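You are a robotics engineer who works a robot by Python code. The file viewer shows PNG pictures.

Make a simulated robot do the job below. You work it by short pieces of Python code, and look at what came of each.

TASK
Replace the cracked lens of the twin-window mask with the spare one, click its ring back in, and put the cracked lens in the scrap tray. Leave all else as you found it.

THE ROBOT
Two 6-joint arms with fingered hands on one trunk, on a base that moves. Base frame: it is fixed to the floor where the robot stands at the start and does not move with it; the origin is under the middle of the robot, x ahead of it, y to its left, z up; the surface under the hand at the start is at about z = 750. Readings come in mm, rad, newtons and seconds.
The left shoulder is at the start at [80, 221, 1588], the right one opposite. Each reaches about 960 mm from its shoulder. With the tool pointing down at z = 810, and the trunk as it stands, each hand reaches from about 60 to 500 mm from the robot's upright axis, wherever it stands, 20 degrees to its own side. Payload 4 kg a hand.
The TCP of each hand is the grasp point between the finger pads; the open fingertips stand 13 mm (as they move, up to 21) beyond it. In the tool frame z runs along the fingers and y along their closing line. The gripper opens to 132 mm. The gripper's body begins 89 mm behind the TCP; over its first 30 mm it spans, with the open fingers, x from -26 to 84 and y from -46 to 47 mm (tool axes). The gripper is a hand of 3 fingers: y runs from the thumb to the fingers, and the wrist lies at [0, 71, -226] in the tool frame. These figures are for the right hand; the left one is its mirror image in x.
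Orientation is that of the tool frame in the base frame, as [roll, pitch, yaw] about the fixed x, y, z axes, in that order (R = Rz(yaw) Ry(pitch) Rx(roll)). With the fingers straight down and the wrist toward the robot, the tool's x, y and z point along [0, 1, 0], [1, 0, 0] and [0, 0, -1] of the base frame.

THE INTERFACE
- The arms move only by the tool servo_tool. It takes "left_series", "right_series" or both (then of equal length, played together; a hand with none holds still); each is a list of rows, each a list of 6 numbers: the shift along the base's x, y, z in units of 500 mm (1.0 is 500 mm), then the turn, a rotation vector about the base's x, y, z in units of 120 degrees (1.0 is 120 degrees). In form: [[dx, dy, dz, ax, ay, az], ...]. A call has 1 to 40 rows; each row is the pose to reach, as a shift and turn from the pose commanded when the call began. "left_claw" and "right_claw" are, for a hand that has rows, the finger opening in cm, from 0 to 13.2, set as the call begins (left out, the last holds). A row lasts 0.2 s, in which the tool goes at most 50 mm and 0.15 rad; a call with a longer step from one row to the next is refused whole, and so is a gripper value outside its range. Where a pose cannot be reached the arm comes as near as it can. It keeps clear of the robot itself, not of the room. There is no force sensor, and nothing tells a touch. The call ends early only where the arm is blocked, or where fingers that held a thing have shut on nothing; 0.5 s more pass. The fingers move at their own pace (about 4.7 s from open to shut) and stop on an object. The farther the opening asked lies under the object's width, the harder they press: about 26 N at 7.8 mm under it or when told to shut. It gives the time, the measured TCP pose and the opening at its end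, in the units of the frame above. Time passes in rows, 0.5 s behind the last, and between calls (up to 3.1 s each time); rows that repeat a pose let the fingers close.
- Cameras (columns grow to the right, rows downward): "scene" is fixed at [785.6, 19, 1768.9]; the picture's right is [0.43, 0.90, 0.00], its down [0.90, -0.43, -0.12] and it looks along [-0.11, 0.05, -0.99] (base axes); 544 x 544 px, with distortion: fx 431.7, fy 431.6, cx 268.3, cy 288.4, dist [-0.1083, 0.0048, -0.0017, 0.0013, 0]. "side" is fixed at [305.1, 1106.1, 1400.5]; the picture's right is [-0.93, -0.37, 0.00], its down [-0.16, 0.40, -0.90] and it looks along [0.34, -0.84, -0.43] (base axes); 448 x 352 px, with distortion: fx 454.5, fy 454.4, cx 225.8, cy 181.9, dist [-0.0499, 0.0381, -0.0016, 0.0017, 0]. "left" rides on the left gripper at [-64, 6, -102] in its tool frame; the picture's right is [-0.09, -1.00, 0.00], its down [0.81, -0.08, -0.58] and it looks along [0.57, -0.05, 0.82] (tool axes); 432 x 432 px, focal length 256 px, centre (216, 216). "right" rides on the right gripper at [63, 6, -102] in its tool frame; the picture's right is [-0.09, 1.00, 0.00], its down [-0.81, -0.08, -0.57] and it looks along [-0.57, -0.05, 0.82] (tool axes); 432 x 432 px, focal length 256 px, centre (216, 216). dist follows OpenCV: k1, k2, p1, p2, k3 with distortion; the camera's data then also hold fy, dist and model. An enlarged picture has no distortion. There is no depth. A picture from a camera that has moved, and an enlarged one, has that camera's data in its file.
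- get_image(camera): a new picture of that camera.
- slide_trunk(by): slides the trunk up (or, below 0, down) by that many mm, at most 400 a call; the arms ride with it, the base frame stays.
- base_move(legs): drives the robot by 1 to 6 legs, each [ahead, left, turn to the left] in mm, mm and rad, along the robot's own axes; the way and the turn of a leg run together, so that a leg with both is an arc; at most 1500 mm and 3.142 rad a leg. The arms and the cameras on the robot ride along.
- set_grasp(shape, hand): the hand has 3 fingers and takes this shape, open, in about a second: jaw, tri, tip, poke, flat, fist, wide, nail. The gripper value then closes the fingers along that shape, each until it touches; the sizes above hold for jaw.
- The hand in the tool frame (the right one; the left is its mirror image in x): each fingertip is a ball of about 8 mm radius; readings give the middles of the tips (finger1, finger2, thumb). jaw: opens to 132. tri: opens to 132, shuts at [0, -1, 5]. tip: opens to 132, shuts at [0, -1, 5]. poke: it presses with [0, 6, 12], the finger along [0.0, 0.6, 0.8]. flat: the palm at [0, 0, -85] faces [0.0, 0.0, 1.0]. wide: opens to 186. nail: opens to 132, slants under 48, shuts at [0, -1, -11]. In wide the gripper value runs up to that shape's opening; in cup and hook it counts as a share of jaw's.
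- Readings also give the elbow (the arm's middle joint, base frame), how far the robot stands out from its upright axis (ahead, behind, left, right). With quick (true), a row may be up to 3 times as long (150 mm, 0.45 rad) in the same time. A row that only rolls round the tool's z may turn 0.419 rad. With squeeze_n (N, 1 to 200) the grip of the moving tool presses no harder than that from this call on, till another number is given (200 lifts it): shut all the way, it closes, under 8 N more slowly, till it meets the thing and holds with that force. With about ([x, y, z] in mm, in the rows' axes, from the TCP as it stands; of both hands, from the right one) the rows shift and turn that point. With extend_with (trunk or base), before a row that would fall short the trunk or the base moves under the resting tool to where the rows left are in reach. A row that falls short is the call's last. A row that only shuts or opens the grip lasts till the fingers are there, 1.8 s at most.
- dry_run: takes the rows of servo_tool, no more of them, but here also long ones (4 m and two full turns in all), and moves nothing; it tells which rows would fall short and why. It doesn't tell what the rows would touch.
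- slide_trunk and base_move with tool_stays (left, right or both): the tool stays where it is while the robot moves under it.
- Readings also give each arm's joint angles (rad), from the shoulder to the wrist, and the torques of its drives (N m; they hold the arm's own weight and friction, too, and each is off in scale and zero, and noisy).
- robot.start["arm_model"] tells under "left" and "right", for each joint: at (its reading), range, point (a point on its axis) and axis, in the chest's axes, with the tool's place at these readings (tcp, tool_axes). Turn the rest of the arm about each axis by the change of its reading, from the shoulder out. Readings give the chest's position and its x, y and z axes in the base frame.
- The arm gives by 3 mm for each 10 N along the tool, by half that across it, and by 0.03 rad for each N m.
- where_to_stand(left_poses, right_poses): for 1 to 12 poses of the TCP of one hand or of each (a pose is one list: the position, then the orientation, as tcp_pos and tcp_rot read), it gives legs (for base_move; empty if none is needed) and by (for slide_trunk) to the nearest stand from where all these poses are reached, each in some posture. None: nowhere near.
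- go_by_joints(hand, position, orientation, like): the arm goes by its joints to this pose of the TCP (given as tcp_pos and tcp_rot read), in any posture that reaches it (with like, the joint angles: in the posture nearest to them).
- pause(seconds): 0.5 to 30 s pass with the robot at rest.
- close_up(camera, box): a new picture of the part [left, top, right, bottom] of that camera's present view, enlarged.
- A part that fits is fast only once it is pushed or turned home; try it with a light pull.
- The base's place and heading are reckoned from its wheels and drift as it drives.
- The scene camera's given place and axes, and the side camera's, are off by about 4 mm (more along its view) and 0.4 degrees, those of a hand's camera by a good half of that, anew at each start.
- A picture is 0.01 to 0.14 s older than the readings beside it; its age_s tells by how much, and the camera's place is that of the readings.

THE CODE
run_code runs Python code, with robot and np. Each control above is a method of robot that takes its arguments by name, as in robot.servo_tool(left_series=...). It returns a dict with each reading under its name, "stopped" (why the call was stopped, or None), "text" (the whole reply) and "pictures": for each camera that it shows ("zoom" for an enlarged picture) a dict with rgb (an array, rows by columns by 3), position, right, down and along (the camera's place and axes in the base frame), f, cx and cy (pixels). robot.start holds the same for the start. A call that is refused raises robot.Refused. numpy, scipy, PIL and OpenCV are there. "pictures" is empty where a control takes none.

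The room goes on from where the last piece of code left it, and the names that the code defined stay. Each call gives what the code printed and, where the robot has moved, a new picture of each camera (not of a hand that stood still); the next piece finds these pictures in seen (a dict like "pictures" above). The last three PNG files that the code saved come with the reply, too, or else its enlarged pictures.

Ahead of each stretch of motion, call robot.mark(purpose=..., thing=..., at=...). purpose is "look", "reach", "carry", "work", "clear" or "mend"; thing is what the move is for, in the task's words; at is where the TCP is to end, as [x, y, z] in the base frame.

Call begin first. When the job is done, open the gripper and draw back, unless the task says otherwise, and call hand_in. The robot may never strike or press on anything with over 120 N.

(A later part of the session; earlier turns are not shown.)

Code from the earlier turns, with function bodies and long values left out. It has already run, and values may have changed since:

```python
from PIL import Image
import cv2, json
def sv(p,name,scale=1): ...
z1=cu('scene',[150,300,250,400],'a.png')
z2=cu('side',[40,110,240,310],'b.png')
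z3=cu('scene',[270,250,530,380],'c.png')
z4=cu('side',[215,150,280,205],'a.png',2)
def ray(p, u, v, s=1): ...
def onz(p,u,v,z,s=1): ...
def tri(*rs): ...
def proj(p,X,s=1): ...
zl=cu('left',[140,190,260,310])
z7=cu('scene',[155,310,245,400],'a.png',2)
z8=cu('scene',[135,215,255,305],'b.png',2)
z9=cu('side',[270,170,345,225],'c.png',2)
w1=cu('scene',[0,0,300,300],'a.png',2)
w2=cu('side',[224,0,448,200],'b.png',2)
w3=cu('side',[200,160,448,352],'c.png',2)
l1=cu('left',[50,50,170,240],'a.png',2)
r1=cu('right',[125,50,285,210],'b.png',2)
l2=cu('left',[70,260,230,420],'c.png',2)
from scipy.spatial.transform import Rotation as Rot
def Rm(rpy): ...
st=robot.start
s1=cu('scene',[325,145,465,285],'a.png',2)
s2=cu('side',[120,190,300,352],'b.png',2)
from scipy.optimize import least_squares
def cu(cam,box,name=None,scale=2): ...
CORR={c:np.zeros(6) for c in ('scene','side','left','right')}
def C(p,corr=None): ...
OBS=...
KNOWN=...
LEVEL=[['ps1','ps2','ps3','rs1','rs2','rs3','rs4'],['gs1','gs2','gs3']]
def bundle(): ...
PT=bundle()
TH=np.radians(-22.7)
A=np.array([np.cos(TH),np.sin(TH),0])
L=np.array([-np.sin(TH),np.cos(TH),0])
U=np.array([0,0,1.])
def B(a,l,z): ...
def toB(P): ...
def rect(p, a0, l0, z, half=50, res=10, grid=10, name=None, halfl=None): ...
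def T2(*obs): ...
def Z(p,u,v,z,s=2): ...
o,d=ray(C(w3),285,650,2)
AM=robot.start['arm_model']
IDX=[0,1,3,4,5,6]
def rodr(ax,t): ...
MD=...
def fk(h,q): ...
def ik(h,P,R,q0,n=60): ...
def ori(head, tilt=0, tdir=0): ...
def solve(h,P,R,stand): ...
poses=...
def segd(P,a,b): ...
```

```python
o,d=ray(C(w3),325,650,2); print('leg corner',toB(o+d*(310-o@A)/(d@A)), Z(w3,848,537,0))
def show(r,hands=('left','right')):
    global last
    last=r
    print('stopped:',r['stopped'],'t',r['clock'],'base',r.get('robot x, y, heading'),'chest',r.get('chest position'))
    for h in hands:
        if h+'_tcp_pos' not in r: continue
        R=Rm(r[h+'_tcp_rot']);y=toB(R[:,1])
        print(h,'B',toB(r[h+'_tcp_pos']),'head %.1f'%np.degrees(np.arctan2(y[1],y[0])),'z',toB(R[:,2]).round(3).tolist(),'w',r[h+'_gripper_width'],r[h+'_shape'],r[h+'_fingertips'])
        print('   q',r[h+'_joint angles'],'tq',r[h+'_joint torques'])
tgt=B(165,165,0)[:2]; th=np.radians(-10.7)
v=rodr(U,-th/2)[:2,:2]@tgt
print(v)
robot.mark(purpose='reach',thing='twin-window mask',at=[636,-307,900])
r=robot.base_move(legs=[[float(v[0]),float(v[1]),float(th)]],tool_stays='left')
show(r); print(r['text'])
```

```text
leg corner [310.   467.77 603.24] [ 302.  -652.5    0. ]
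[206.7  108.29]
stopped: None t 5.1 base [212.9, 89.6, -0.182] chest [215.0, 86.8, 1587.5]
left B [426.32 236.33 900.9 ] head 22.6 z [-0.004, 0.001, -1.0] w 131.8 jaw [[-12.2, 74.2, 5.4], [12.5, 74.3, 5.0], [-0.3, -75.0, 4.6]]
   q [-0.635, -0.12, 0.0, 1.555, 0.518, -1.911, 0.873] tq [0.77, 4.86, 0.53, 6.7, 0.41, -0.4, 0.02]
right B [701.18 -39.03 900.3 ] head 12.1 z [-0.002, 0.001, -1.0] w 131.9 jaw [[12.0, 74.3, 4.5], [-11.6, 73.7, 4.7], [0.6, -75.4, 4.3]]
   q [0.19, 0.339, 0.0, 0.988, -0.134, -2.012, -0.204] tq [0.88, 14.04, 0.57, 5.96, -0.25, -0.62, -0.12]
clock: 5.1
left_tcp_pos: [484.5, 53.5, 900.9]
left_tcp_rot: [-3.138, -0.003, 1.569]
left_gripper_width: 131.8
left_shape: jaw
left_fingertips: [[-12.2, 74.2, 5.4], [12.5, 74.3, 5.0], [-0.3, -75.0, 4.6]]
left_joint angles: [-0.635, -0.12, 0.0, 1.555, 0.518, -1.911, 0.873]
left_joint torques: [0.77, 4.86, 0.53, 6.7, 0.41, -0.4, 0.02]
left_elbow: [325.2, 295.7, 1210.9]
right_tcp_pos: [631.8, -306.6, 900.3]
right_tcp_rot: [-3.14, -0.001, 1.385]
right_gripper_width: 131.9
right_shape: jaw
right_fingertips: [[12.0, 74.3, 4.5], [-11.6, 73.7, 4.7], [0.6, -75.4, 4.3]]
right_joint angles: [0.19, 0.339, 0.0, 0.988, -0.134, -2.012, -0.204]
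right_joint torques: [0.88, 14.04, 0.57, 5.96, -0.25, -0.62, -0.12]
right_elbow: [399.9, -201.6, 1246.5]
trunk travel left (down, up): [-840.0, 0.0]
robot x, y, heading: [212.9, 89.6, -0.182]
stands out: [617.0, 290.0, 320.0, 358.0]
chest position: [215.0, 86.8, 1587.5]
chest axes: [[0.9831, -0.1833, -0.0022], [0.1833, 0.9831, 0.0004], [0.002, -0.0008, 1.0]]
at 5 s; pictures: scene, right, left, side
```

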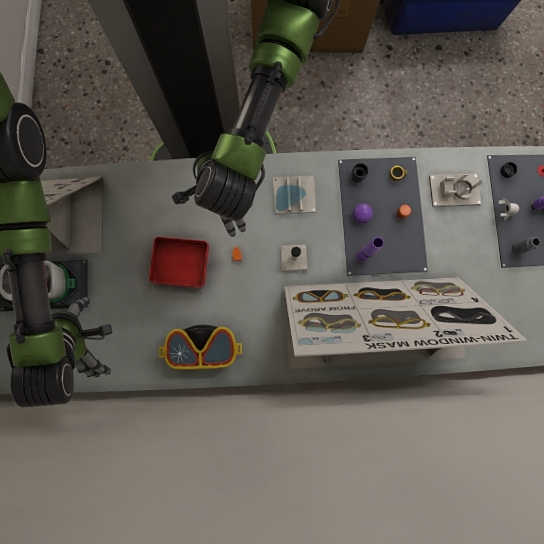

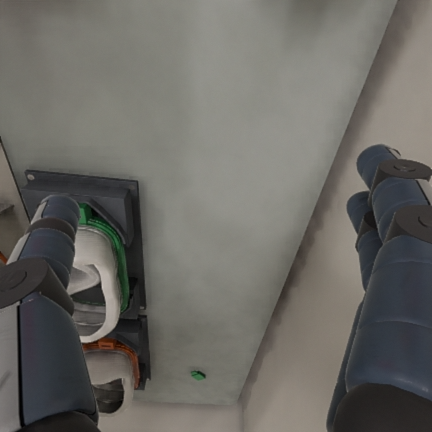

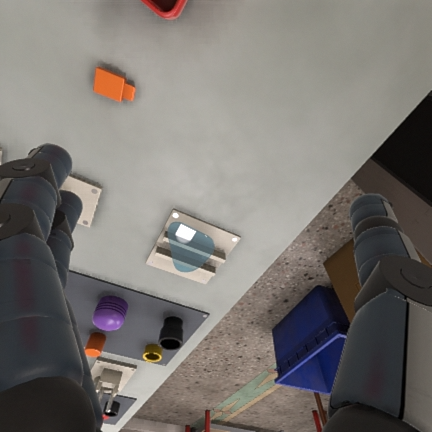

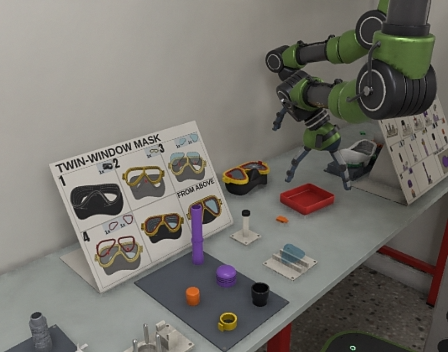

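```python
l3=cu('left',[75,130,255,310],'a.png')
r2=cu('right',[10,160,170,320],'b.png')
for n in ('ps1','ps2','rs1','rs2','rs3','rs4'): print(n,proj(C(l3),PT[n],2))
for n in ('ds1','ds2'): print(n,proj(C(r2),PT[n],2))
pr=dict(seen['right']);pr['cam']='right'
print(Z(pr,397,0,750,1),Z(pr,300,245,750,1),Z(pr,241,400,750,1))
```

```text
ps1 [[ 91.54 292.93]]
ps2 [[ 48.43 443.48]]
rs1 [[765.6  527.66]]
rs2 [[617.33 726.72]]
rs3 [[360.61 638.32]]
rs4 [[481.55 411.62]]
ds1 [[121.75  80.87]]
ds2 [[665.43 135.21]]
[827.2  60.8 750. ] [ 829.7 -186.7  750. ] [ 840.5 -688.7  750. ]
at 5 s; pictures: a.png, b.png
```

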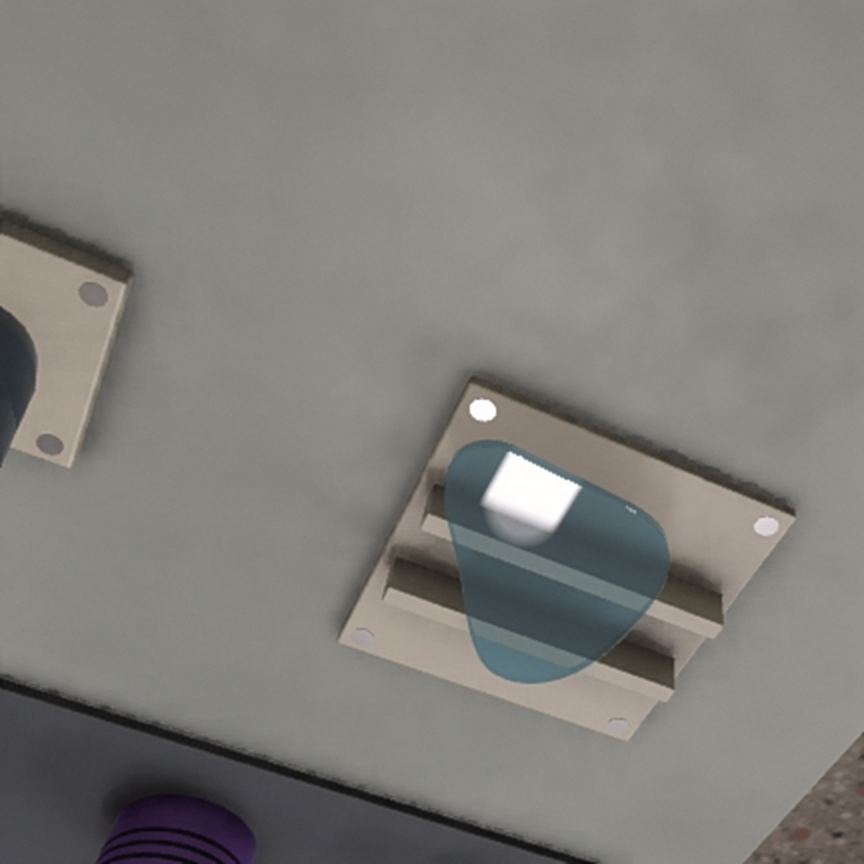

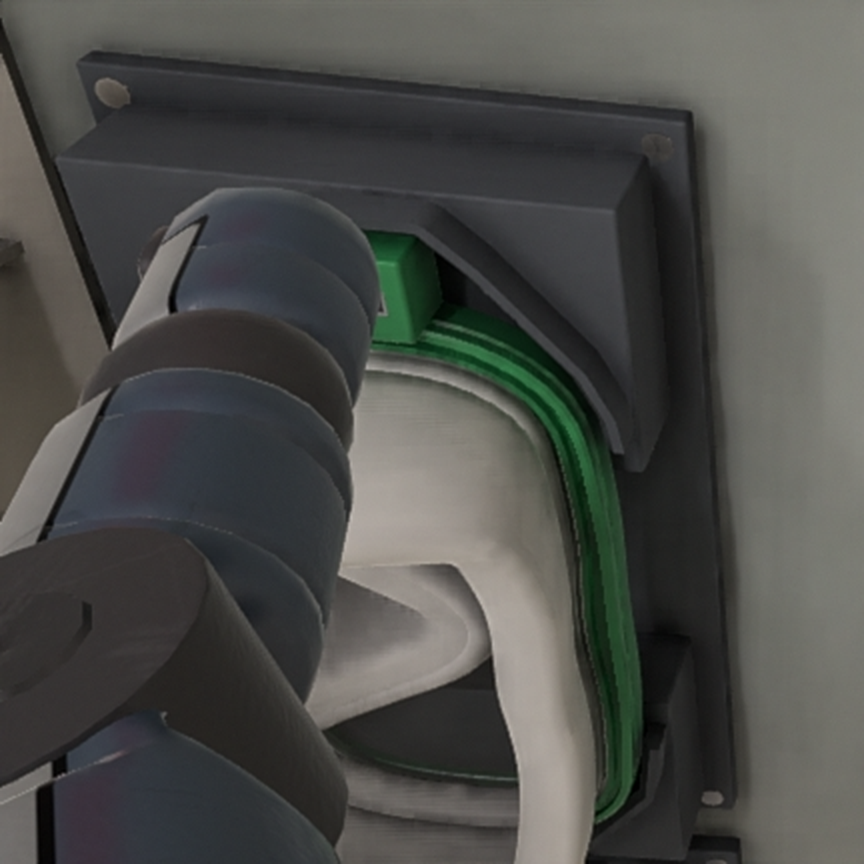

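```python
from scipy.spatial.transform import Slerp
CMD={}
def sync(r,hands=('left','right')):
    for h in hands: CMD[h]=(np.array(r[h+'_tcp_pos'],float),Rm(r[h+'_tcp_rot']))
sync(last)
def path(h,wps,step=35,rstep=0.12,n=None,smooth=True):
    P=[CMD[h][0]]+[np.array(w[0],float) for w in wps];R=[CMD[h][1]]
    for w in wps: R.append(R[-1] if w[1] is None else w[1])
    c=[max(np.linalg.norm(P[i+1]-P[i])/step,np.linalg.norm(Rot.from_matrix(R[i+1]@R[i].T).as_rotvec())/rstep,1e-3) for i in range(len(wps))]
    if n is None: c=[np.ceil(x) for x in c]; n=int(sum(c))
    s=np.r_[0,np.cumsum(c)];t=np.linspace(0,s[-1],n+1)[1:];t[-1]=s[-1]
    PP=np.c_[[np.interp(t,s,[p[k] for p in P]) for k in range(3)]].T
    RR=Slerp(s,Rot.from_matrix(np.array(R)))(t).as_matrix()
    return list(zip(PP,RR))
def rows(h,ps):
    P0,R0=CMD[h]
    return [[float(x) for x in np.r_[(p-P0)/500,Rot.from_matrix(R@R0.T).as_rotvec()/np.radians(120)]] for p,R in ps]
def prep(left,right,step,rstep,hold):
    w={h:v for h,v in (('left',left),('right',right)) if v is not None}
    ps={h:path(h,v,step,rstep) for h,v in w.items()}
    n=max(len(p) for p in ps.values())
    ps={h:(p if len(p)==n else path(h,w[h],step,rstep,n)) for h,p in ps.items()}
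    return {h:p+[p[-1]]*hold for h,p in ps.items()}
def dry(left=None,right=None,step=35,rstep=0.12):
    ps=prep(left,right,step,rstep,0)
    t=robot.dry_run(**{h+'_series':rows(h,p) for h,p in ps.items()})['text']; print(t); return t
def go(left=None,right=None,step=35,rstep=0.12,hold=0,**kw):
    ps=prep(left,right,step,rstep,hold)
    r=robot.servo_tool(**{h+'_series':rows(h,p) for h,p in ps.items()},**kw)
    for h,p in ps.items(): CMD[h]=p[-1]
    show(r,list(ps))
    for h in ps: print('   err',h,toB(np.array(r[h+'_tcp_pos'])-CMD[h][0]),np.degrees(toB(Rot.from_matrix(Rm(r[h+'_tcp_rot'])@CMD[h][1].T).as_rotvec())))
    if r['stopped']: print(r['text'])
    return r
RL=ori(125,28,135)
wl=[(B(660,195,890),RL)];wr=[(B(738,80,880),ori(90))]
t=dry(wl,wr)
```

```text
every row is in reach
left fingertips at the last pose, as now bent (base frame): [[683.0, -11.0, 852.0], [660.0, -16.0, 850.0], [697.0, -143.0, 921.0]]
right fingertips at the last pose, as now bent (base frame): [[728.0, -139.0, 876.0], [750.0, -148.0, 876.0], [682.0, -281.0, 877.0]]
at 5 s; pictures: scene, side
```

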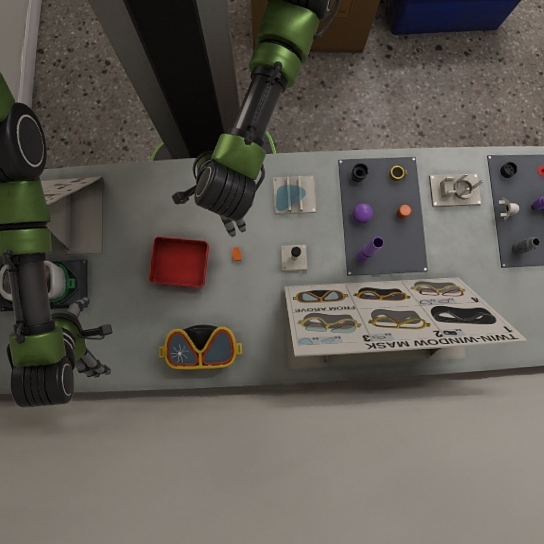

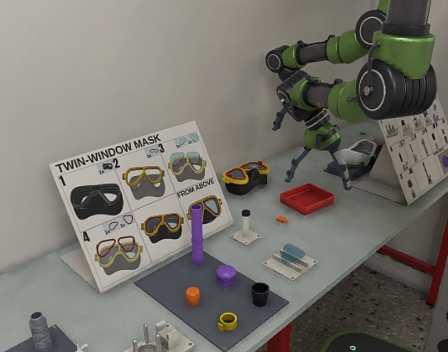

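```python
robot.mark(purpose='reach',thing='ring of the cracked lens',at=B(738,80,880).tolist())
r=robot.set_grasp(shape='poke',hand='left'); show(r,['left'])
r=go(wl,wr,right_claw=1.8)
```

```text
stopped: None t 6.7 base [212.8, 89.6, -0.182] chest [214.5, 86.4, 1586.5]
left B [426.05 236.21 900.9 ] head 22.6 z [-0.004, 0.001, -1.0] w 0.0 poke [[-12.2, 12.9, -20.1], [11.9, 13.4, -20.5], [0.3, 25.8, -11.6]]
   q [-0.634, -0.12, 0.0, 1.555, 0.518, -1.911, 0.873] tq [0.89, 5.14, 0.58, 6.34, 0.3, -0.42, 0.02]
stopped: None t 11.5 base [212.8, 89.6, -0.182] chest [214.7, 86.9, 1586.8]
left B [660.81 194.8  890.2 ] head 123.6 z [0.331, -0.331, -0.884] w 0.0 poke [[-12.1, 14.5, -23.3], [12.4, 15.4, -24.4], [-0.3, 26.0, -17.2]]
   q [-0.419, 0.052, 0.0, 1.155, 1.396, -0.649, 1.386] tq [0.48, 8.31, 0.57, 7.06, 0.36, -0.3, 0.04]
right B [737.32  79.28 881.  ] head 90.1 z [-0.003, -0.003, -1.0] w 16.7 jaw [[11.4, 17.1, 5.0], [-12.2, 17.5, 5.1], [0.7, -17.9, 3.7]]
   q [-0.182, 0.38, 0.0, 0.867, -0.637, -1.56, -1.068] tq [0.71, 13.93, 0.64, 6.19, -0.55, -0.5, -0.15]
   err left [ 0.81 -0.2   0.2 ] [ 0.1   0.04 -0.12]
   err right [-0.68 -0.72  1.  ] [-0.15  0.17  0.15]
at 12 s; pictures: scene, right, left, side
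```

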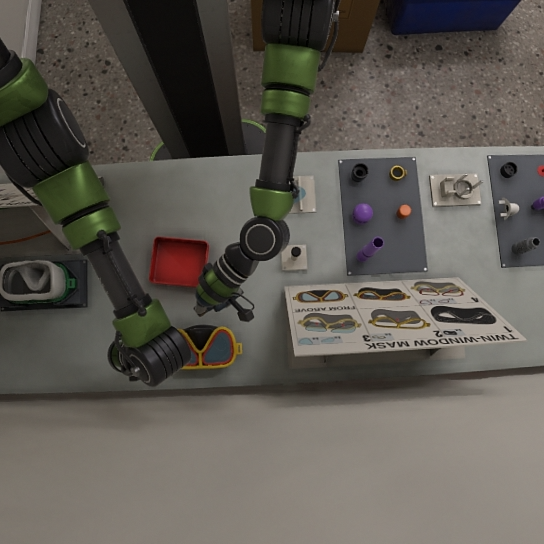

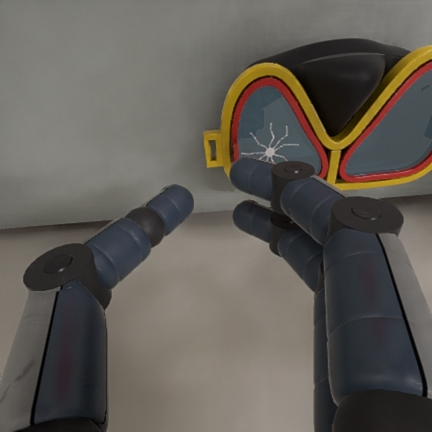

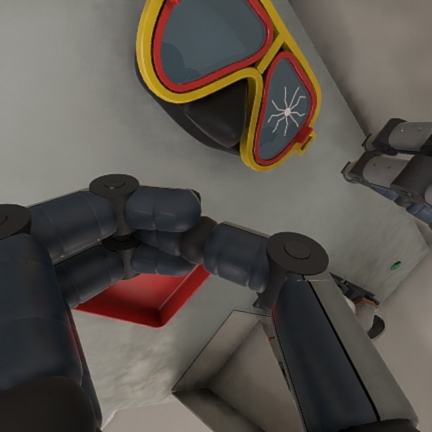

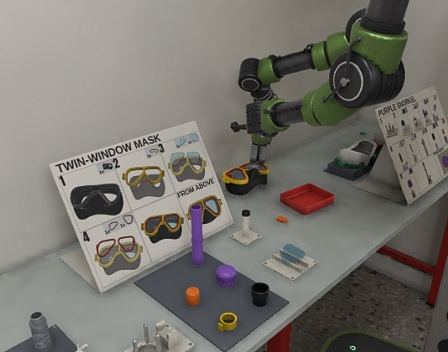

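```python
l4=cu('left',[125,0,335,190],'a.png')
r3=cu('right',[195,30,432,210],'b.png')
l5=cu('left',[20,130,340,330],'c.png')
print(last['text'])
```

```text
clock: 11.5
left_tcp_pos: [684.8, -75.3, 890.2]
left_tcp_rot: [-2.661, 0.082, -2.909]
left_gripper_width: 0.0
left_shape: poke
left_fingertips: [[-12.1, 14.5, -23.3], [12.4, 15.4, -24.4], [-0.3, 26.0, -17.2]]
left_joint angles: [-0.419, 0.052, 0.0, 1.155, 1.396, -0.649, 1.386]
left_joint torques: [0.48, 8.31, 0.57, 7.06, 0.36, -0.3, 0.04]
left_elbow: [376.5, 258.4, 1214.7]
right_tcp_pos: [710.8, -211.4, 881.0]
right_tcp_rot: [-3.139, -0.003, 2.748]
right_gripper_width: 16.7
right_shape: jaw
right_fingertips: [[11.4, 17.1, 5.0], [-12.2, 17.5, 5.1], [0.7, -17.9, 3.7]]
right_joint angles: [-0.182, 0.38, 0.0, 0.867, -0.637, -1.56, -1.068]
right_joint torques: [0.71, 13.93, 0.64, 6.19, -0.55, -0.5, -0.15]
right_elbow: [424.3, -142.8, 1254.9]
left joints allow a turn about the tool's z of: [5.236, -0.524]
right joints allow a turn about the tool's z of: [4.363, -1.745]
trunk travel left (down, up): [-840.0, 0.0]
robot x, y, heading: [212.8, 89.6, -0.182]
stands out: [616.0, 290.0, 315.0, 305.0]
chest position: [214.7, 86.9, 1586.8]
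chest axes: [[0.9831, -0.1833, -0.0023], [0.1833, 0.9831, 0.0002], [0.0022, -0.0006, 1.0]]
at 12 s; pictures: a.png, b.png, c.png
```

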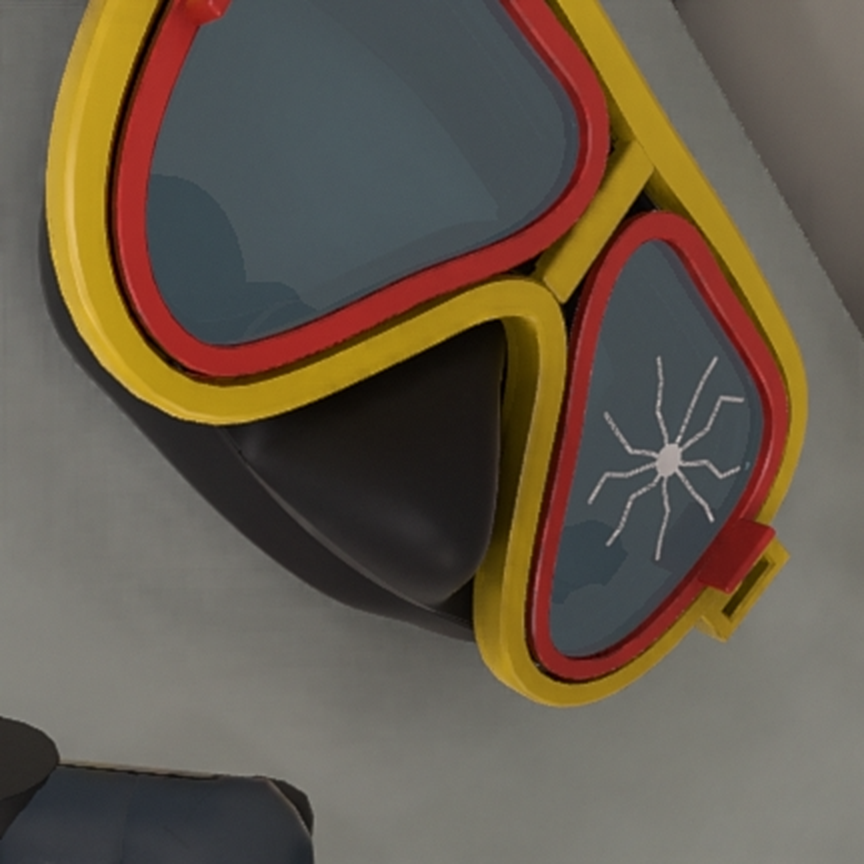

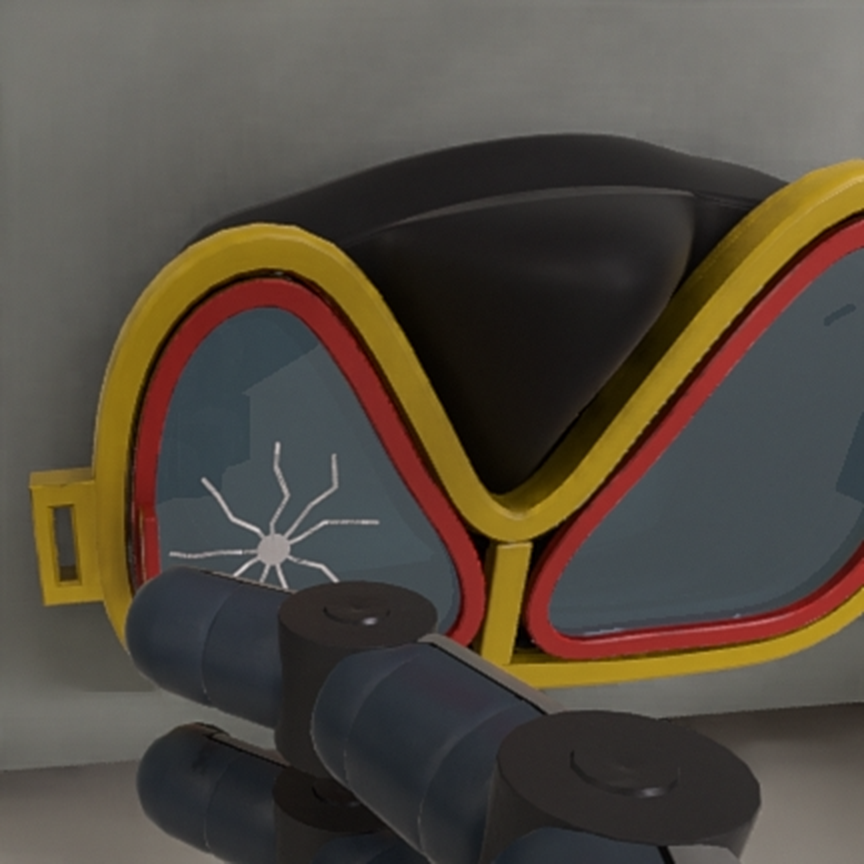

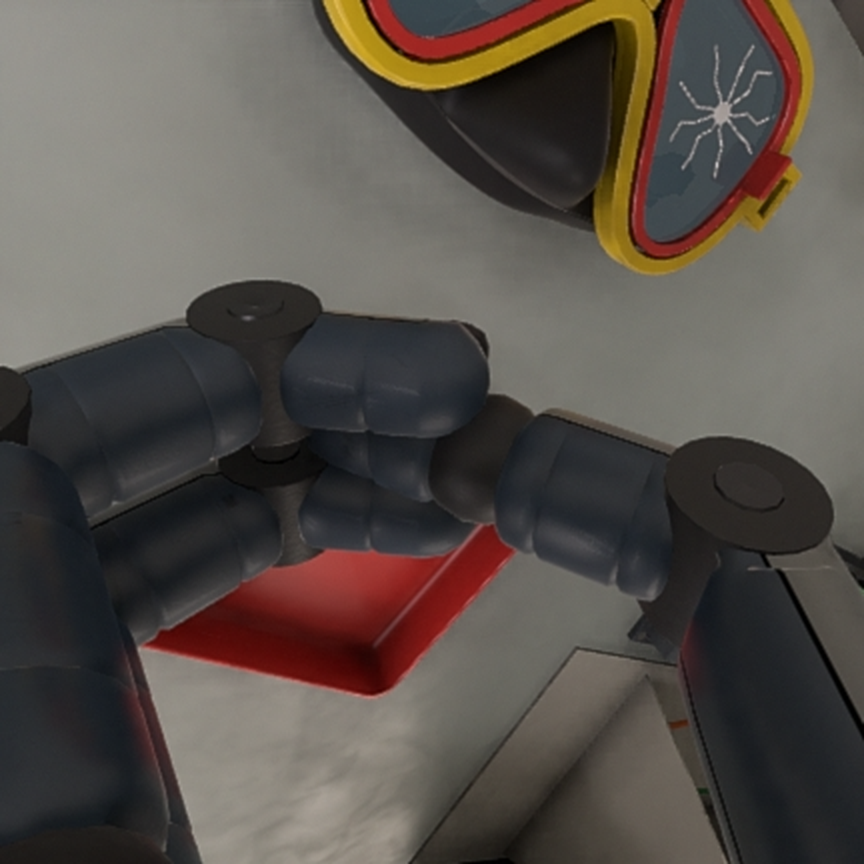

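```python
PCOR={}
def C(p,corr=None,pc=None):
    corr=corr or CORR; pc=PCOR if pc is None else pc
    c=corr[p['cam']].copy()
    if p.get('pid') in pc: c=c+pc[p['pid']]
    M=np.c_[p['right'],p['down'],p['along']]
    M2=M@Rot.from_rotvec(c[3:]).as_matrix();pos=np.array(p['position'])+M@c[:3]
    if p.get('old'):
        d=corr['drift'];Rz=rodr(U,d[5]);c0=np.array([215,87,0]);pos=Rz@(pos-c0)+c0+[d[0],d[1],0];M2=Rz@M2
    q=dict(p); q['position']=pos; q['right'],q['down'],q['along']=M2.T
    return q
CORR['drift']=np.zeros(6)
for p in (zl,l1,l2): p['old']=1;p['pid']='L0'
r1['old']=1;r1['pid']='R0';l3['pid']='L1';r2['pid']='R1';l4['pid']=l5['pid']='L2';r3['pid']='R2'
def add(n,*o): OBS.setdefault(n,[]).extend(o)
add('ps1',(l3,93,294));add('ps2',(l3,49,444));add('rs1',(l3,766,526));add('rs2',(l3,618,725));add('rs3',(l3,361,636));add('rs4',(l3,483,410))
add('ds1',(r2,112,93));add('ds2',(r2,656,147))
add('crack',(l4,669,459),(r3,273,549))
add('c1',(z7,306,411),(l4,589,503),(r3,277,443))
add('c2',(z7,234,442),(l4,608,545),(r3,203,479))
add('c3',(z7,363,425),(l4,605,412),(r3,335,454))
add('c4',(z7,414,495),(l4,658,356),(r3,378,522))
add('c5',(z7,198,520),(l4,658,559),(r3,170,554))
add('bk3',(z7,58,441),(l4,724,641),(r3,30,486),(z4,699,171))
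add('bk4',(z7,59,571),(l4,790,557),(r3,46,605))
add('br1',(z7,535,521),(l4,564,303),(r3,497,545))
add('br2',(z7,571,520),(l4,538,266),(r3,531,544))
def bundle(verbose=True):
    names=list(OBS);cams=list(CORR)
    pids=sorted({p['pid'] for n in names for p,u,v in OBS[n] if 'pid' in p})
    X0=[tri(*[ray(C(p),u,v,2) for p,u,v in OBS[n]])[0] for n in names]
    x0=np.r_[np.concatenate([CORR[c] for c in cams]+[PCOR.get(k,np.zeros(6)) for k in pids]),np.ravel(X0)]
    nc=len(cams)
    def unpack(x): return {c:x[6*i:6*i+6] for i,c in enumerate(cams)},{c:x[6*(nc+i):6*(nc+i)+6] for i,c in enumerate(pids)},dict(zip(names,x[6*(nc+len(pids)):].reshape(-1,3)))
    def f(x):
        co,pc,X=unpack(x);r=[];cache={}
        def res(P,p,u,v):
            if id(p) not in cache: cache[id(p)]=C(p,co,pc)
            q=cache[id(p)];D=P-q['position'];w=D@q['along']
            return np.array([D@q['right']-w*((u+.5)/2-.5-q['cx'])/q['f'],D@q['down']-w*((v+.5)/2-.5-q['cy'])/q['f']])
        for c in cams:
            k=1 if c in('scene','side','drift') else 0.55
            r+=list(co[c]/(k*np.array([3,3,6,.006,.006,.006])))
        for c in pids: r+=list(pc[c]/np.array([.5,.5,.5,.0015,.0015,.0015]))
        for n in names:
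            for p,u,v in OBS[n]: r+=list(res(X[n],p,u,v)/0.3)
        d=co['drift'];c0=np.array([215,87,0])
        for P,p,u,v,s in KNOWN: r+=list(res(rodr(U,d[5])@(P-c0)+c0+[d[0],d[1],0],p,u,v)/s)
        for P,p,u,v,s in KNOWN2: r+=list(res(P,p,u,v)/s)
        for Lv in LEVEL:
            z=np.array([X[n][2] for n in Lv]); r+=list((z-z.mean())/0.2)
        return np.array(r)
    s=least_squares(f,x0,loss='soft_l1',x_scale='jac',max_nfev=25)
    co,pc,X=unpack(s.x); CORR.update(co);PCOR.update(pc)
    for c in cams: print(c,co[c][:3],np.degrees(co[c][3:]))
    for c in pids: print(c,pc[c][:3],np.degrees(pc[c][3:]))
    if verbose:
        for n in names: print(n,toB(X[n]),tri(*[ray(C(p),u,v,2) for p,u,v in OBS[n]])[1])
    return X
KNOWN2=[]
PT=bundle()
r4=cu('right',[130,135,310,255],'a.png');r4['pid']='R2'
def tips(r,h): return np.array(r[h+'_fingertips'])@Rm(r[h+'_tcp_rot']).T+np.array(r[h+'_tcp_pos'])
def drawtips(p,T,name,rad=8):
    im=cv2.resize(np.asarray(p['rgb']).astype(np.uint8),None,fx=2,fy=2,interpolation=cv2.INTER_CUBIC);q=C(p)
    im=(255*(im/255.)**0.7).astype(np.uint8)
    for t in T:
        d=t-q['position'];d/=np.linalg.norm(d);e1=np.cross(d,q['right']);e1/=np.linalg.norm(e1);e2=np.cross(d,e1)
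        an=np.linspace(0,6.283,40);uv=proj(q,t+rad*(np.outer(np.cos(an),e1)+np.outer(np.sin(an),e2)),2)
        cv2.polylines(im,[np.round(uv).astype(np.int32)],True,(0,255,0),1,cv2.LINE_AA)
    Image.fromarray(im).save(name)
drawtips(r4,tips(last,'right'),'a.png')
l6=cu('left',[325,105,432,235]);l6['pid']='L2';drawtips(l6,tips(last,'right'),'b.png')
rd2=last
```

```text
scene [-4.07  2.8   3.84] [-0.39  0.05  0.19]
side [-2.38 -0.55 -1.88] [-0.21 -0.17 -0.05]
left [-0.96  0.46  1.06] [-0.09  0.12  0.04]
right [ 1.24 -1.31  1.27] [0.14 0.02 0.24]
drift [ 0.22 -0.27  0.  ] [0.   0.   0.04]
L0 [ 0.11 -0.11 -0.12] [0.02 0.01 0.02]
L1 [-0.04 -0.05 -0.35] [-0.02 -0.    0.03]
L2 [-0.16  0.22  0.8 ] [-0.02  0.01 -0.05]
R0 [-0.22  0.29  0.08] [-0.04 -0.03 -0.01]
R1 [ 0.16 -0.47  0.  ] [0.06 0.02 0.02]
R2 [ 0.15 -0.   -0.06] [0.01 0.01 0.02]
posttop [532.83 387.99 829.44] [0.0, 0.0]
ps1 [508.74 364.38 756.07] [0.1, 0.2, 0.1, 0.2]
ps2 [508.63 412.33 756.39] [0.2, 0.1, 0.1, 0.1]
ps3 [556.59 412.27 755.85] [0.1, 0.1]
rs1 [337.51 354.07 755.55] [0.2, 0.1, 0.1, 0.1]
rs2 [337.34 441.99 755.49] [0.1, 0.1, 0.1, 0.1]
rs3 [417.56 441.99 755.33] [0.1, 0.1, 0.1, 0.2]
rs4 [417.56 354.04 755.5 ] [0.1, 0.1, 0.1, 0.1]
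ds1 [ 515.84 -118.55  757.18] [0.0, 0.0, 0.0]
gs1 [298.2  517.63 755.46] [0.5, 0.4, 0.4]
gs2 [297.76 701.34 755.56] [0.2, 0.2, 0.2]
gs3 [576.3  701.34 755.29] [0.0, 0.0]
js1 [348.   742.37 759.49] [0.1, 0.1, 0.0]
js2 [416.14 742.07 759.29] [0.1, 0.0, 0.1]
blk [337.07 556.13 792.94] [0.5, 0.4, 0.5]
yel [337.05 650.67 771.65] [0.1, 0.1, 0.2]
tube [537.59 551.04 904.68] [0.1, 0.1]
or1 [533.36 244.43 757.83] [0.3, 0.2, 0.2]
or2 [508.3  260.69 758.55] [0.6, 0.4, 0.3]
slot [ 572.28 -136.11  793.1 ] [0.0, 0.0]
tabc1 [731.1   95.37 818.39] [0.4, 0.4]
tabc2 [746.29  95.3  818.55] [0.1, 0.1]
tabg1 [731.55 236.11 818.02] [0.4, 0.4]
tabg2 [746.53 236.39 818.78] [0.3, 0.3]
bk1 [727.48 257.31 806.48] [0.1, 0.1]
bk2 [751.13 257.45 807.04] [0.2, 0.2]
crack [743.8  119.03 806.02] [0.0, 0.5, 0.6, 0.1]
ds2 [ 620.11 -118.21  757.4 ] [0.1, 0.1, 0.2]
c1 [725.04 120.37 799.68] [3.5, 3.4, 0.8]
c2 [728.88 106.3  797.34] [2.4, 2.8, 3.3]
c3 [726.9  130.06 807.28] [6.2, 10.1, 4.3]
c4 [740.36 139.12 807.23] [3.2, 8.1, 5.2]
c5 [742.4   98.78 805.6 ] [3.4, 8.5, 5.3]
bk3 [726.71  73.3  807.14] [0.2, 0.1, 0.3, 0.2]
bk4 [750.26  73.33 808.19] [0.3, 0.4, 0.1]
br1 [745.8  161.6  808.96] [0.2, 0.2, 0.0]
br2 [746.6  168.66 807.63] [0.5, 0.4, 0.2]
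at 12 s; pictures: a.png, b.png
```

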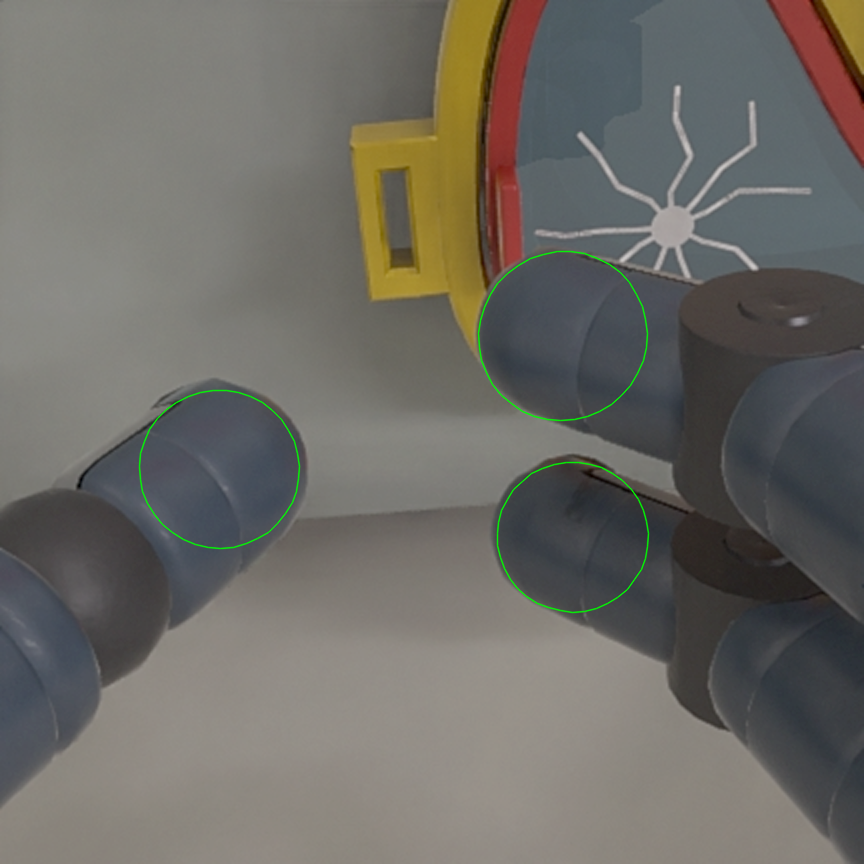

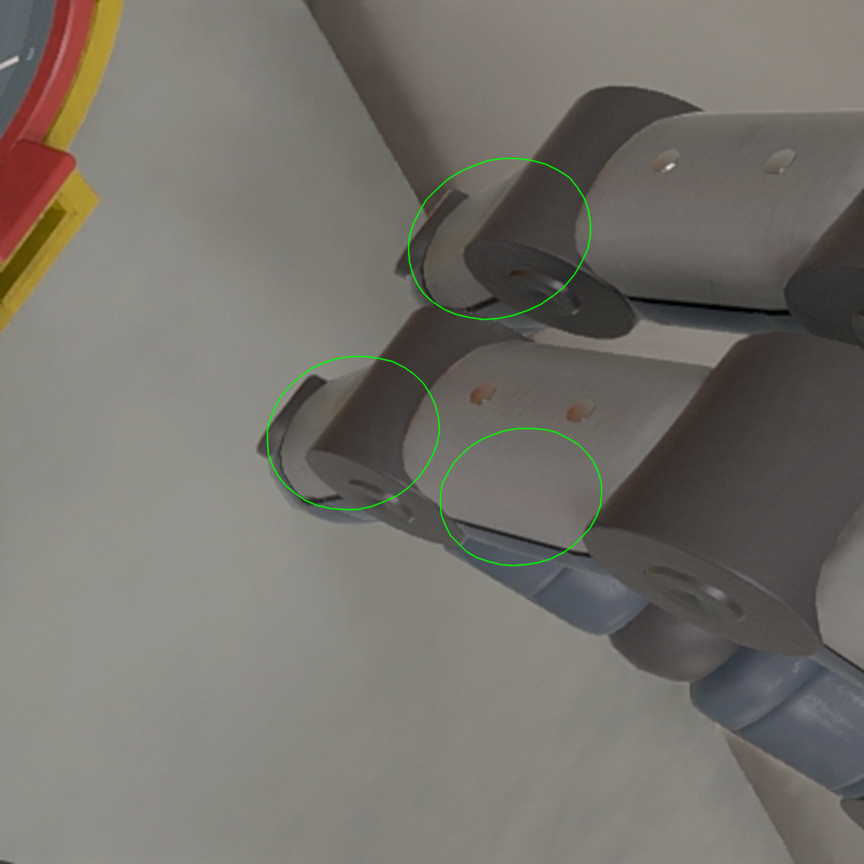

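```python
for n,uv in dict(c1=(608,545),c2=(658,559),c3=(589,503),c4=(605,412),c5=(713,521)).items(): OBS[n][1]=(l4,*uv)
add('tabc1',(r4,506,184)); add('tabc1',(l4,733,593)); add('tabc2',(l4,774,530))
Rr=Rm(rd2['right_tcp_rot']);Pr=np.array(rd2['right_tcp_pos'])
KNOWN2=[(Pr+Rr@[12,17.3,5],r4,562,334,.4),(Pr+Rr@[-12,17.3,5],r4,569,535,.4),(Pr+Rr@[0,-17.9,4],r4,222,464,.4)]
LEVEL=[['ps1','ps2','ps3','rs1','rs2','rs3','rs4'],['gs1','gs2','gs3'],['ds1','ds2']]
PT=bundle()
def intool(p,u,v,x,P=Pr,R=Rr,s=2):
    o,d=ray(C(p),u,v,s);o=R.T@(o-P);d=R.T@d;return (o+d*(x-o[0])/d[0]).round(1)
print('finger DIP',intool(r4,780,303,21),'thumb DIP',intool(r4,72,588,0))
pr=dict(seen['right']);pr['cam']='right'
print('finger PIP',intool(pr,366,213,22,s=1),'thumb PIP',intool(pr,58,264,10,s=1))
```

```text
scene [-3.98  2.21  3.39] [-0.43  0.03  0.18]
side [-1.94 -0.53 -2.11] [-0.2  -0.18 -0.03]
left [-0.89  0.36  0.85] [-0.08  0.09  0.05]
right [ 1.43 -1.27  1.52] [ 0.11 -0.02  0.13]
drift [-0.02 -0.47  0.  ] [-0.    0.    0.05]
L0 [ 0.07 -0.02 -0.07] [0.01 0.02 0.02]
L1 [ 0.08 -0.03 -0.33] [-0.02  0.02  0.02]
L2 [-0.26  0.08  0.52] [-0.01 -0.02 -0.03]
R0 [-0.17  0.3   0.04] [-0.03 -0.02 -0.  ]
R1 [ 0.13 -0.53 -0.01] [0.06 0.02 0.02]
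R2 [ 0.14  0.01 -0.  ] [0. 0. 0.]
posttop [532.73 387.81 829.6 ] [0.0, 0.0]
ps1 [508.67 364.16 756.14] [0.1, 0.2, 0.1, 0.2]
ps2 [508.57 412.12 756.46] [0.2, 0.1, 0.1, 0.1]
ps3 [556.52 412.09 755.91] [0.1, 0.1]
rs1 [337.42 353.85 755.61] [0.2, 0.1, 0.1, 0.1]
rs2 [337.25 441.78 755.55] [0.1, 0.1, 0.1, 0.1]
rs3 [417.48 441.79 755.4 ] [0.1, 0.0, 0.1, 0.2]
rs4 [417.48 353.82 755.57] [0.1, 0.1, 0.1, 0.1]
ds1 [ 515.86 -118.93  757.47] [0.0, 0.0, 0.0]
gs1 [298.1  517.44 755.52] [0.5, 0.4, 0.4]
gs2 [297.67 701.16 755.62] [0.2, 0.2, 0.3]
gs3 [576.23 701.21 755.37] [0.0, 0.0]
js1 [347.91 742.2  759.57] [0.1, 0.1, 0.0]
js2 [416.06 741.91 759.4 ] [0.1, 0.0, 0.1]
blk [336.96 555.94 793.01] [0.5, 0.4, 0.5]
yel [336.95 650.49 771.73] [0.1, 0.1, 0.2]
tube [537.44 550.9  904.89] [0.1, 0.1]
or1 [533.3  244.18 757.93] [0.3, 0.2, 0.2]
or2 [508.24 260.43 758.63] [0.6, 0.4, 0.3]
slot [ 572.29 -136.38  793.45] [0.1, 0.1]
tabc1 [731.1   94.29 818.5 ] [0.9, 0.4, 0.4, 0.8]
tabc2 [746.22  94.98 818.86] [0.1, 0.2, 0.3]
tabg1 [731.52 235.9  818.22] [0.4, 0.4]
tabg2 [746.51 236.18 818.99] [0.4, 0.4]
bk1 [727.45 257.09 806.68] [0.1, 0.1]
bk2 [751.11 257.24 807.25] [0.2, 0.2]
crack [743.93 118.86 806.05] [0.2, 0.2, 0.2, 0.1]
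ds2 [ 620.05 -118.52  757.48] [0.1, 0.1, 0.2]
c1 [723.51 119.11 806.18] [0.1, 0.1, 0.0]
c2 [728.71 105.53 806.53] [0.2, 0.1, 0.1]
c3 [726.49 129.75 806.41] [0.2, 0.1, 0.1]
c4 [740.21 138.9  806.24] [0.2, 0.1, 0.0]
c5 [742.68  98.68 806.63] [0.1, 0.1, 0.1]
bk3 [726.86  73.09 807.07] [0.2, 0.3, 0.1, 0.2]
bk4 [750.5   73.12 807.97] [0.2, 0.3, 0.2]
br1 [746.05 161.52 808.58] [0.1, 0.1, 0.0]
br2 [746.88 168.61 807.21] [0.8, 0.7, 0.2]
finger DIP [ 21.   32.8 -12.1] thumb DIP [  0.  -29.1 -14. ]
finger PIP [ 22.   44.1 -45.3] thumb PIP [ 10.  -48.1 -43.7]
at 12 s; pictures: none, as the robot has not moved
```

```python
robot.mark(purpose='reach',thing='ring of the cracked lens',at=B(738.6,93.7,838).tolist())
r=robot.slide_trunk(by=-85,tool_stays='both'); show(r); sync(r)
wl=[(B(735,178,862),RL)];wr=[(B(738.6,93.7,838),ori(90))]
r=go(wl,wr,step=18,left_claw=13.2)
```

```text
stopped: None t 13.4 base [212.8, 89.6, -0.182] chest [214.6, 87.5, 1502.4]
left B [660.25 195.11 889.9 ] head 123.7 z [0.332, -0.33, -0.884] w 0.0 poke [[-12.1, 14.5, -23.3], [12.4, 15.4, -24.4], [-0.3, 26.0, -17.2]]
   q [-0.417, -0.031, 0.0, 1.515, 1.082, -0.742, 1.792] tq [0.75, 7.41, 0.57, 7.7, 0.45, 0.05, 0.05]
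right B [736.74  79.36 881.2 ] head 90.0 z [-0.002, -0.002, -1.0] w 16.7 jaw [[11.4, 17.1, 5.0], [-12.2, 17.5, 5.1], [0.7, -17.9, 3.7]]
   q [-0.182, 0.295, 0.0, 1.255, -0.658, -1.803, -1.25] tq [1.14, 13.87, 0.4, 6.62, -0.62, -0.35, -0.14]
stopped: None t 15.1 base [212.8, 89.6, -0.182] chest [214.9, 87.1, 1502.4]
left B [734.64 177.67 861.6 ] head 123.5 z [0.329, -0.33, -0.885] w 0.0 poke [[-12.1, 14.5, -23.3], [12.4, 15.4, -24.4], [-0.3, 26.0, -17.2]]
   q [-0.422, 0.206, 0.0, 1.14, 1.225, -0.682, 1.606] tq [0.57, 12.58, 0.55, 6.87, 0.52, 0.09, -0.05]
right B [738.74  92.99 836.5 ] head 90.1 z [0.003, 0.004, -1.0] w 16.7 jaw [[11.4, 17.1, 5.0], [-12.2, 17.5, 5.1], [0.7, -17.9, 3.7]]
   q [-0.206, 0.34, 0.0, 1.059, -0.632, -1.689, -1.134] tq [1.32, 13.81, 0.68, 6.41, -0.52, -0.32, -0.14]
   err left [-0.36 -0.33 -0.4 ] [ 0.19  0.11 -0.22]
   err right [ 0.14 -0.71 -1.5 ] [ 0.21 -0.17  0.15]
at 15 s; pictures: scene, right, left, side
```

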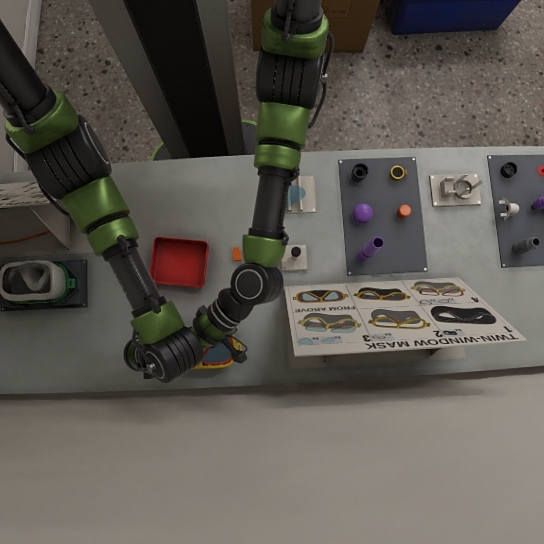

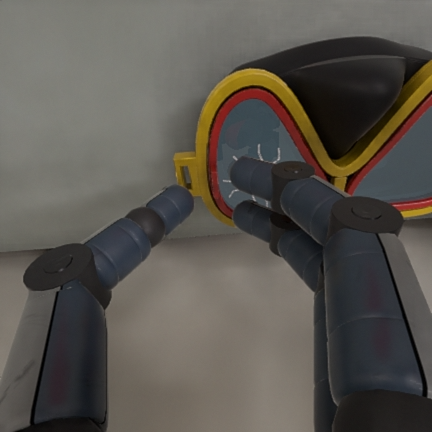

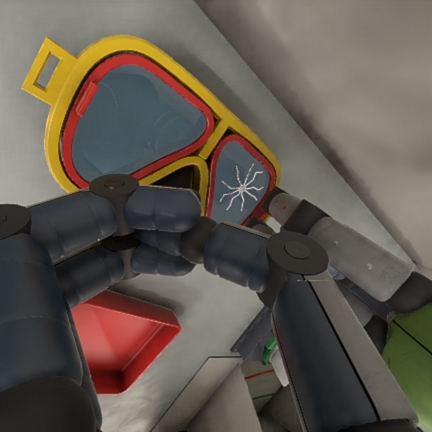

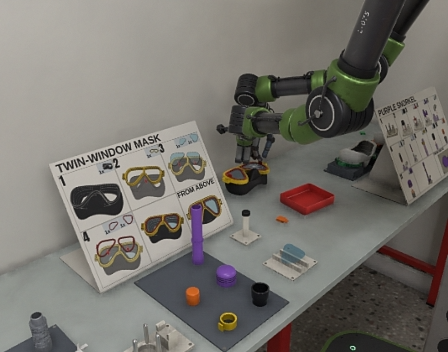

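```python
r5=cu('right',[130,100,310,255],'a.png');r5['pid']='R3';rd3=last
l7=cu('left',[150,100,310,240],'b.png');l7['pid']='L3'
robot.mark(purpose='mend',thing='twin-window mask',at=B(728,196,874).tolist())
r=go(left=[(B(728,196,874),RL)])
r=robot.set_grasp(shape='jaw',hand='left'); show(r,['left'])
```

```text
stopped: None t 15.8 base [212.8, 89.6, -0.182] chest [214.6, 87.8, 1502.4]
left B [727.36 195.86 874.4 ] head 123.4 z [0.33, -0.331, -0.884] w 0.0 poke [[-12.1, 14.5, -23.3], [12.4, 15.4, -24.4], [-0.3, 26.0, -17.2]]
   q [-0.386, 0.164, 0.0, 1.234, 1.178, -0.735, 1.656] tq [1.34, 11.0, 0.56, 7.54, 0.41, -0.05, 0.03]
   err left [-0.64 -0.14  0.4 ] [ 0.18  0.03 -0.23]
stopped: None t 16.7 base [212.8, 89.6, -0.182] chest [215.1, 87.2, 1502.4]
left B [726.68 195.15 873.9 ] head 123.7 z [0.329, -0.33, -0.885] w 131.5 jaw [[-12.1, 73.3, 6.5], [12.5, 73.2, 6.1], [0.0, -73.0, 6.9]]
   q [-0.386, 0.162, 0.0, 1.234, 1.178, -0.733, 1.66] tq [-0.51, 11.15, 0.56, 7.37, 0.69, -0.24, 0.1]
at 17 s; pictures: scene, left, side, a.png, b.png
```

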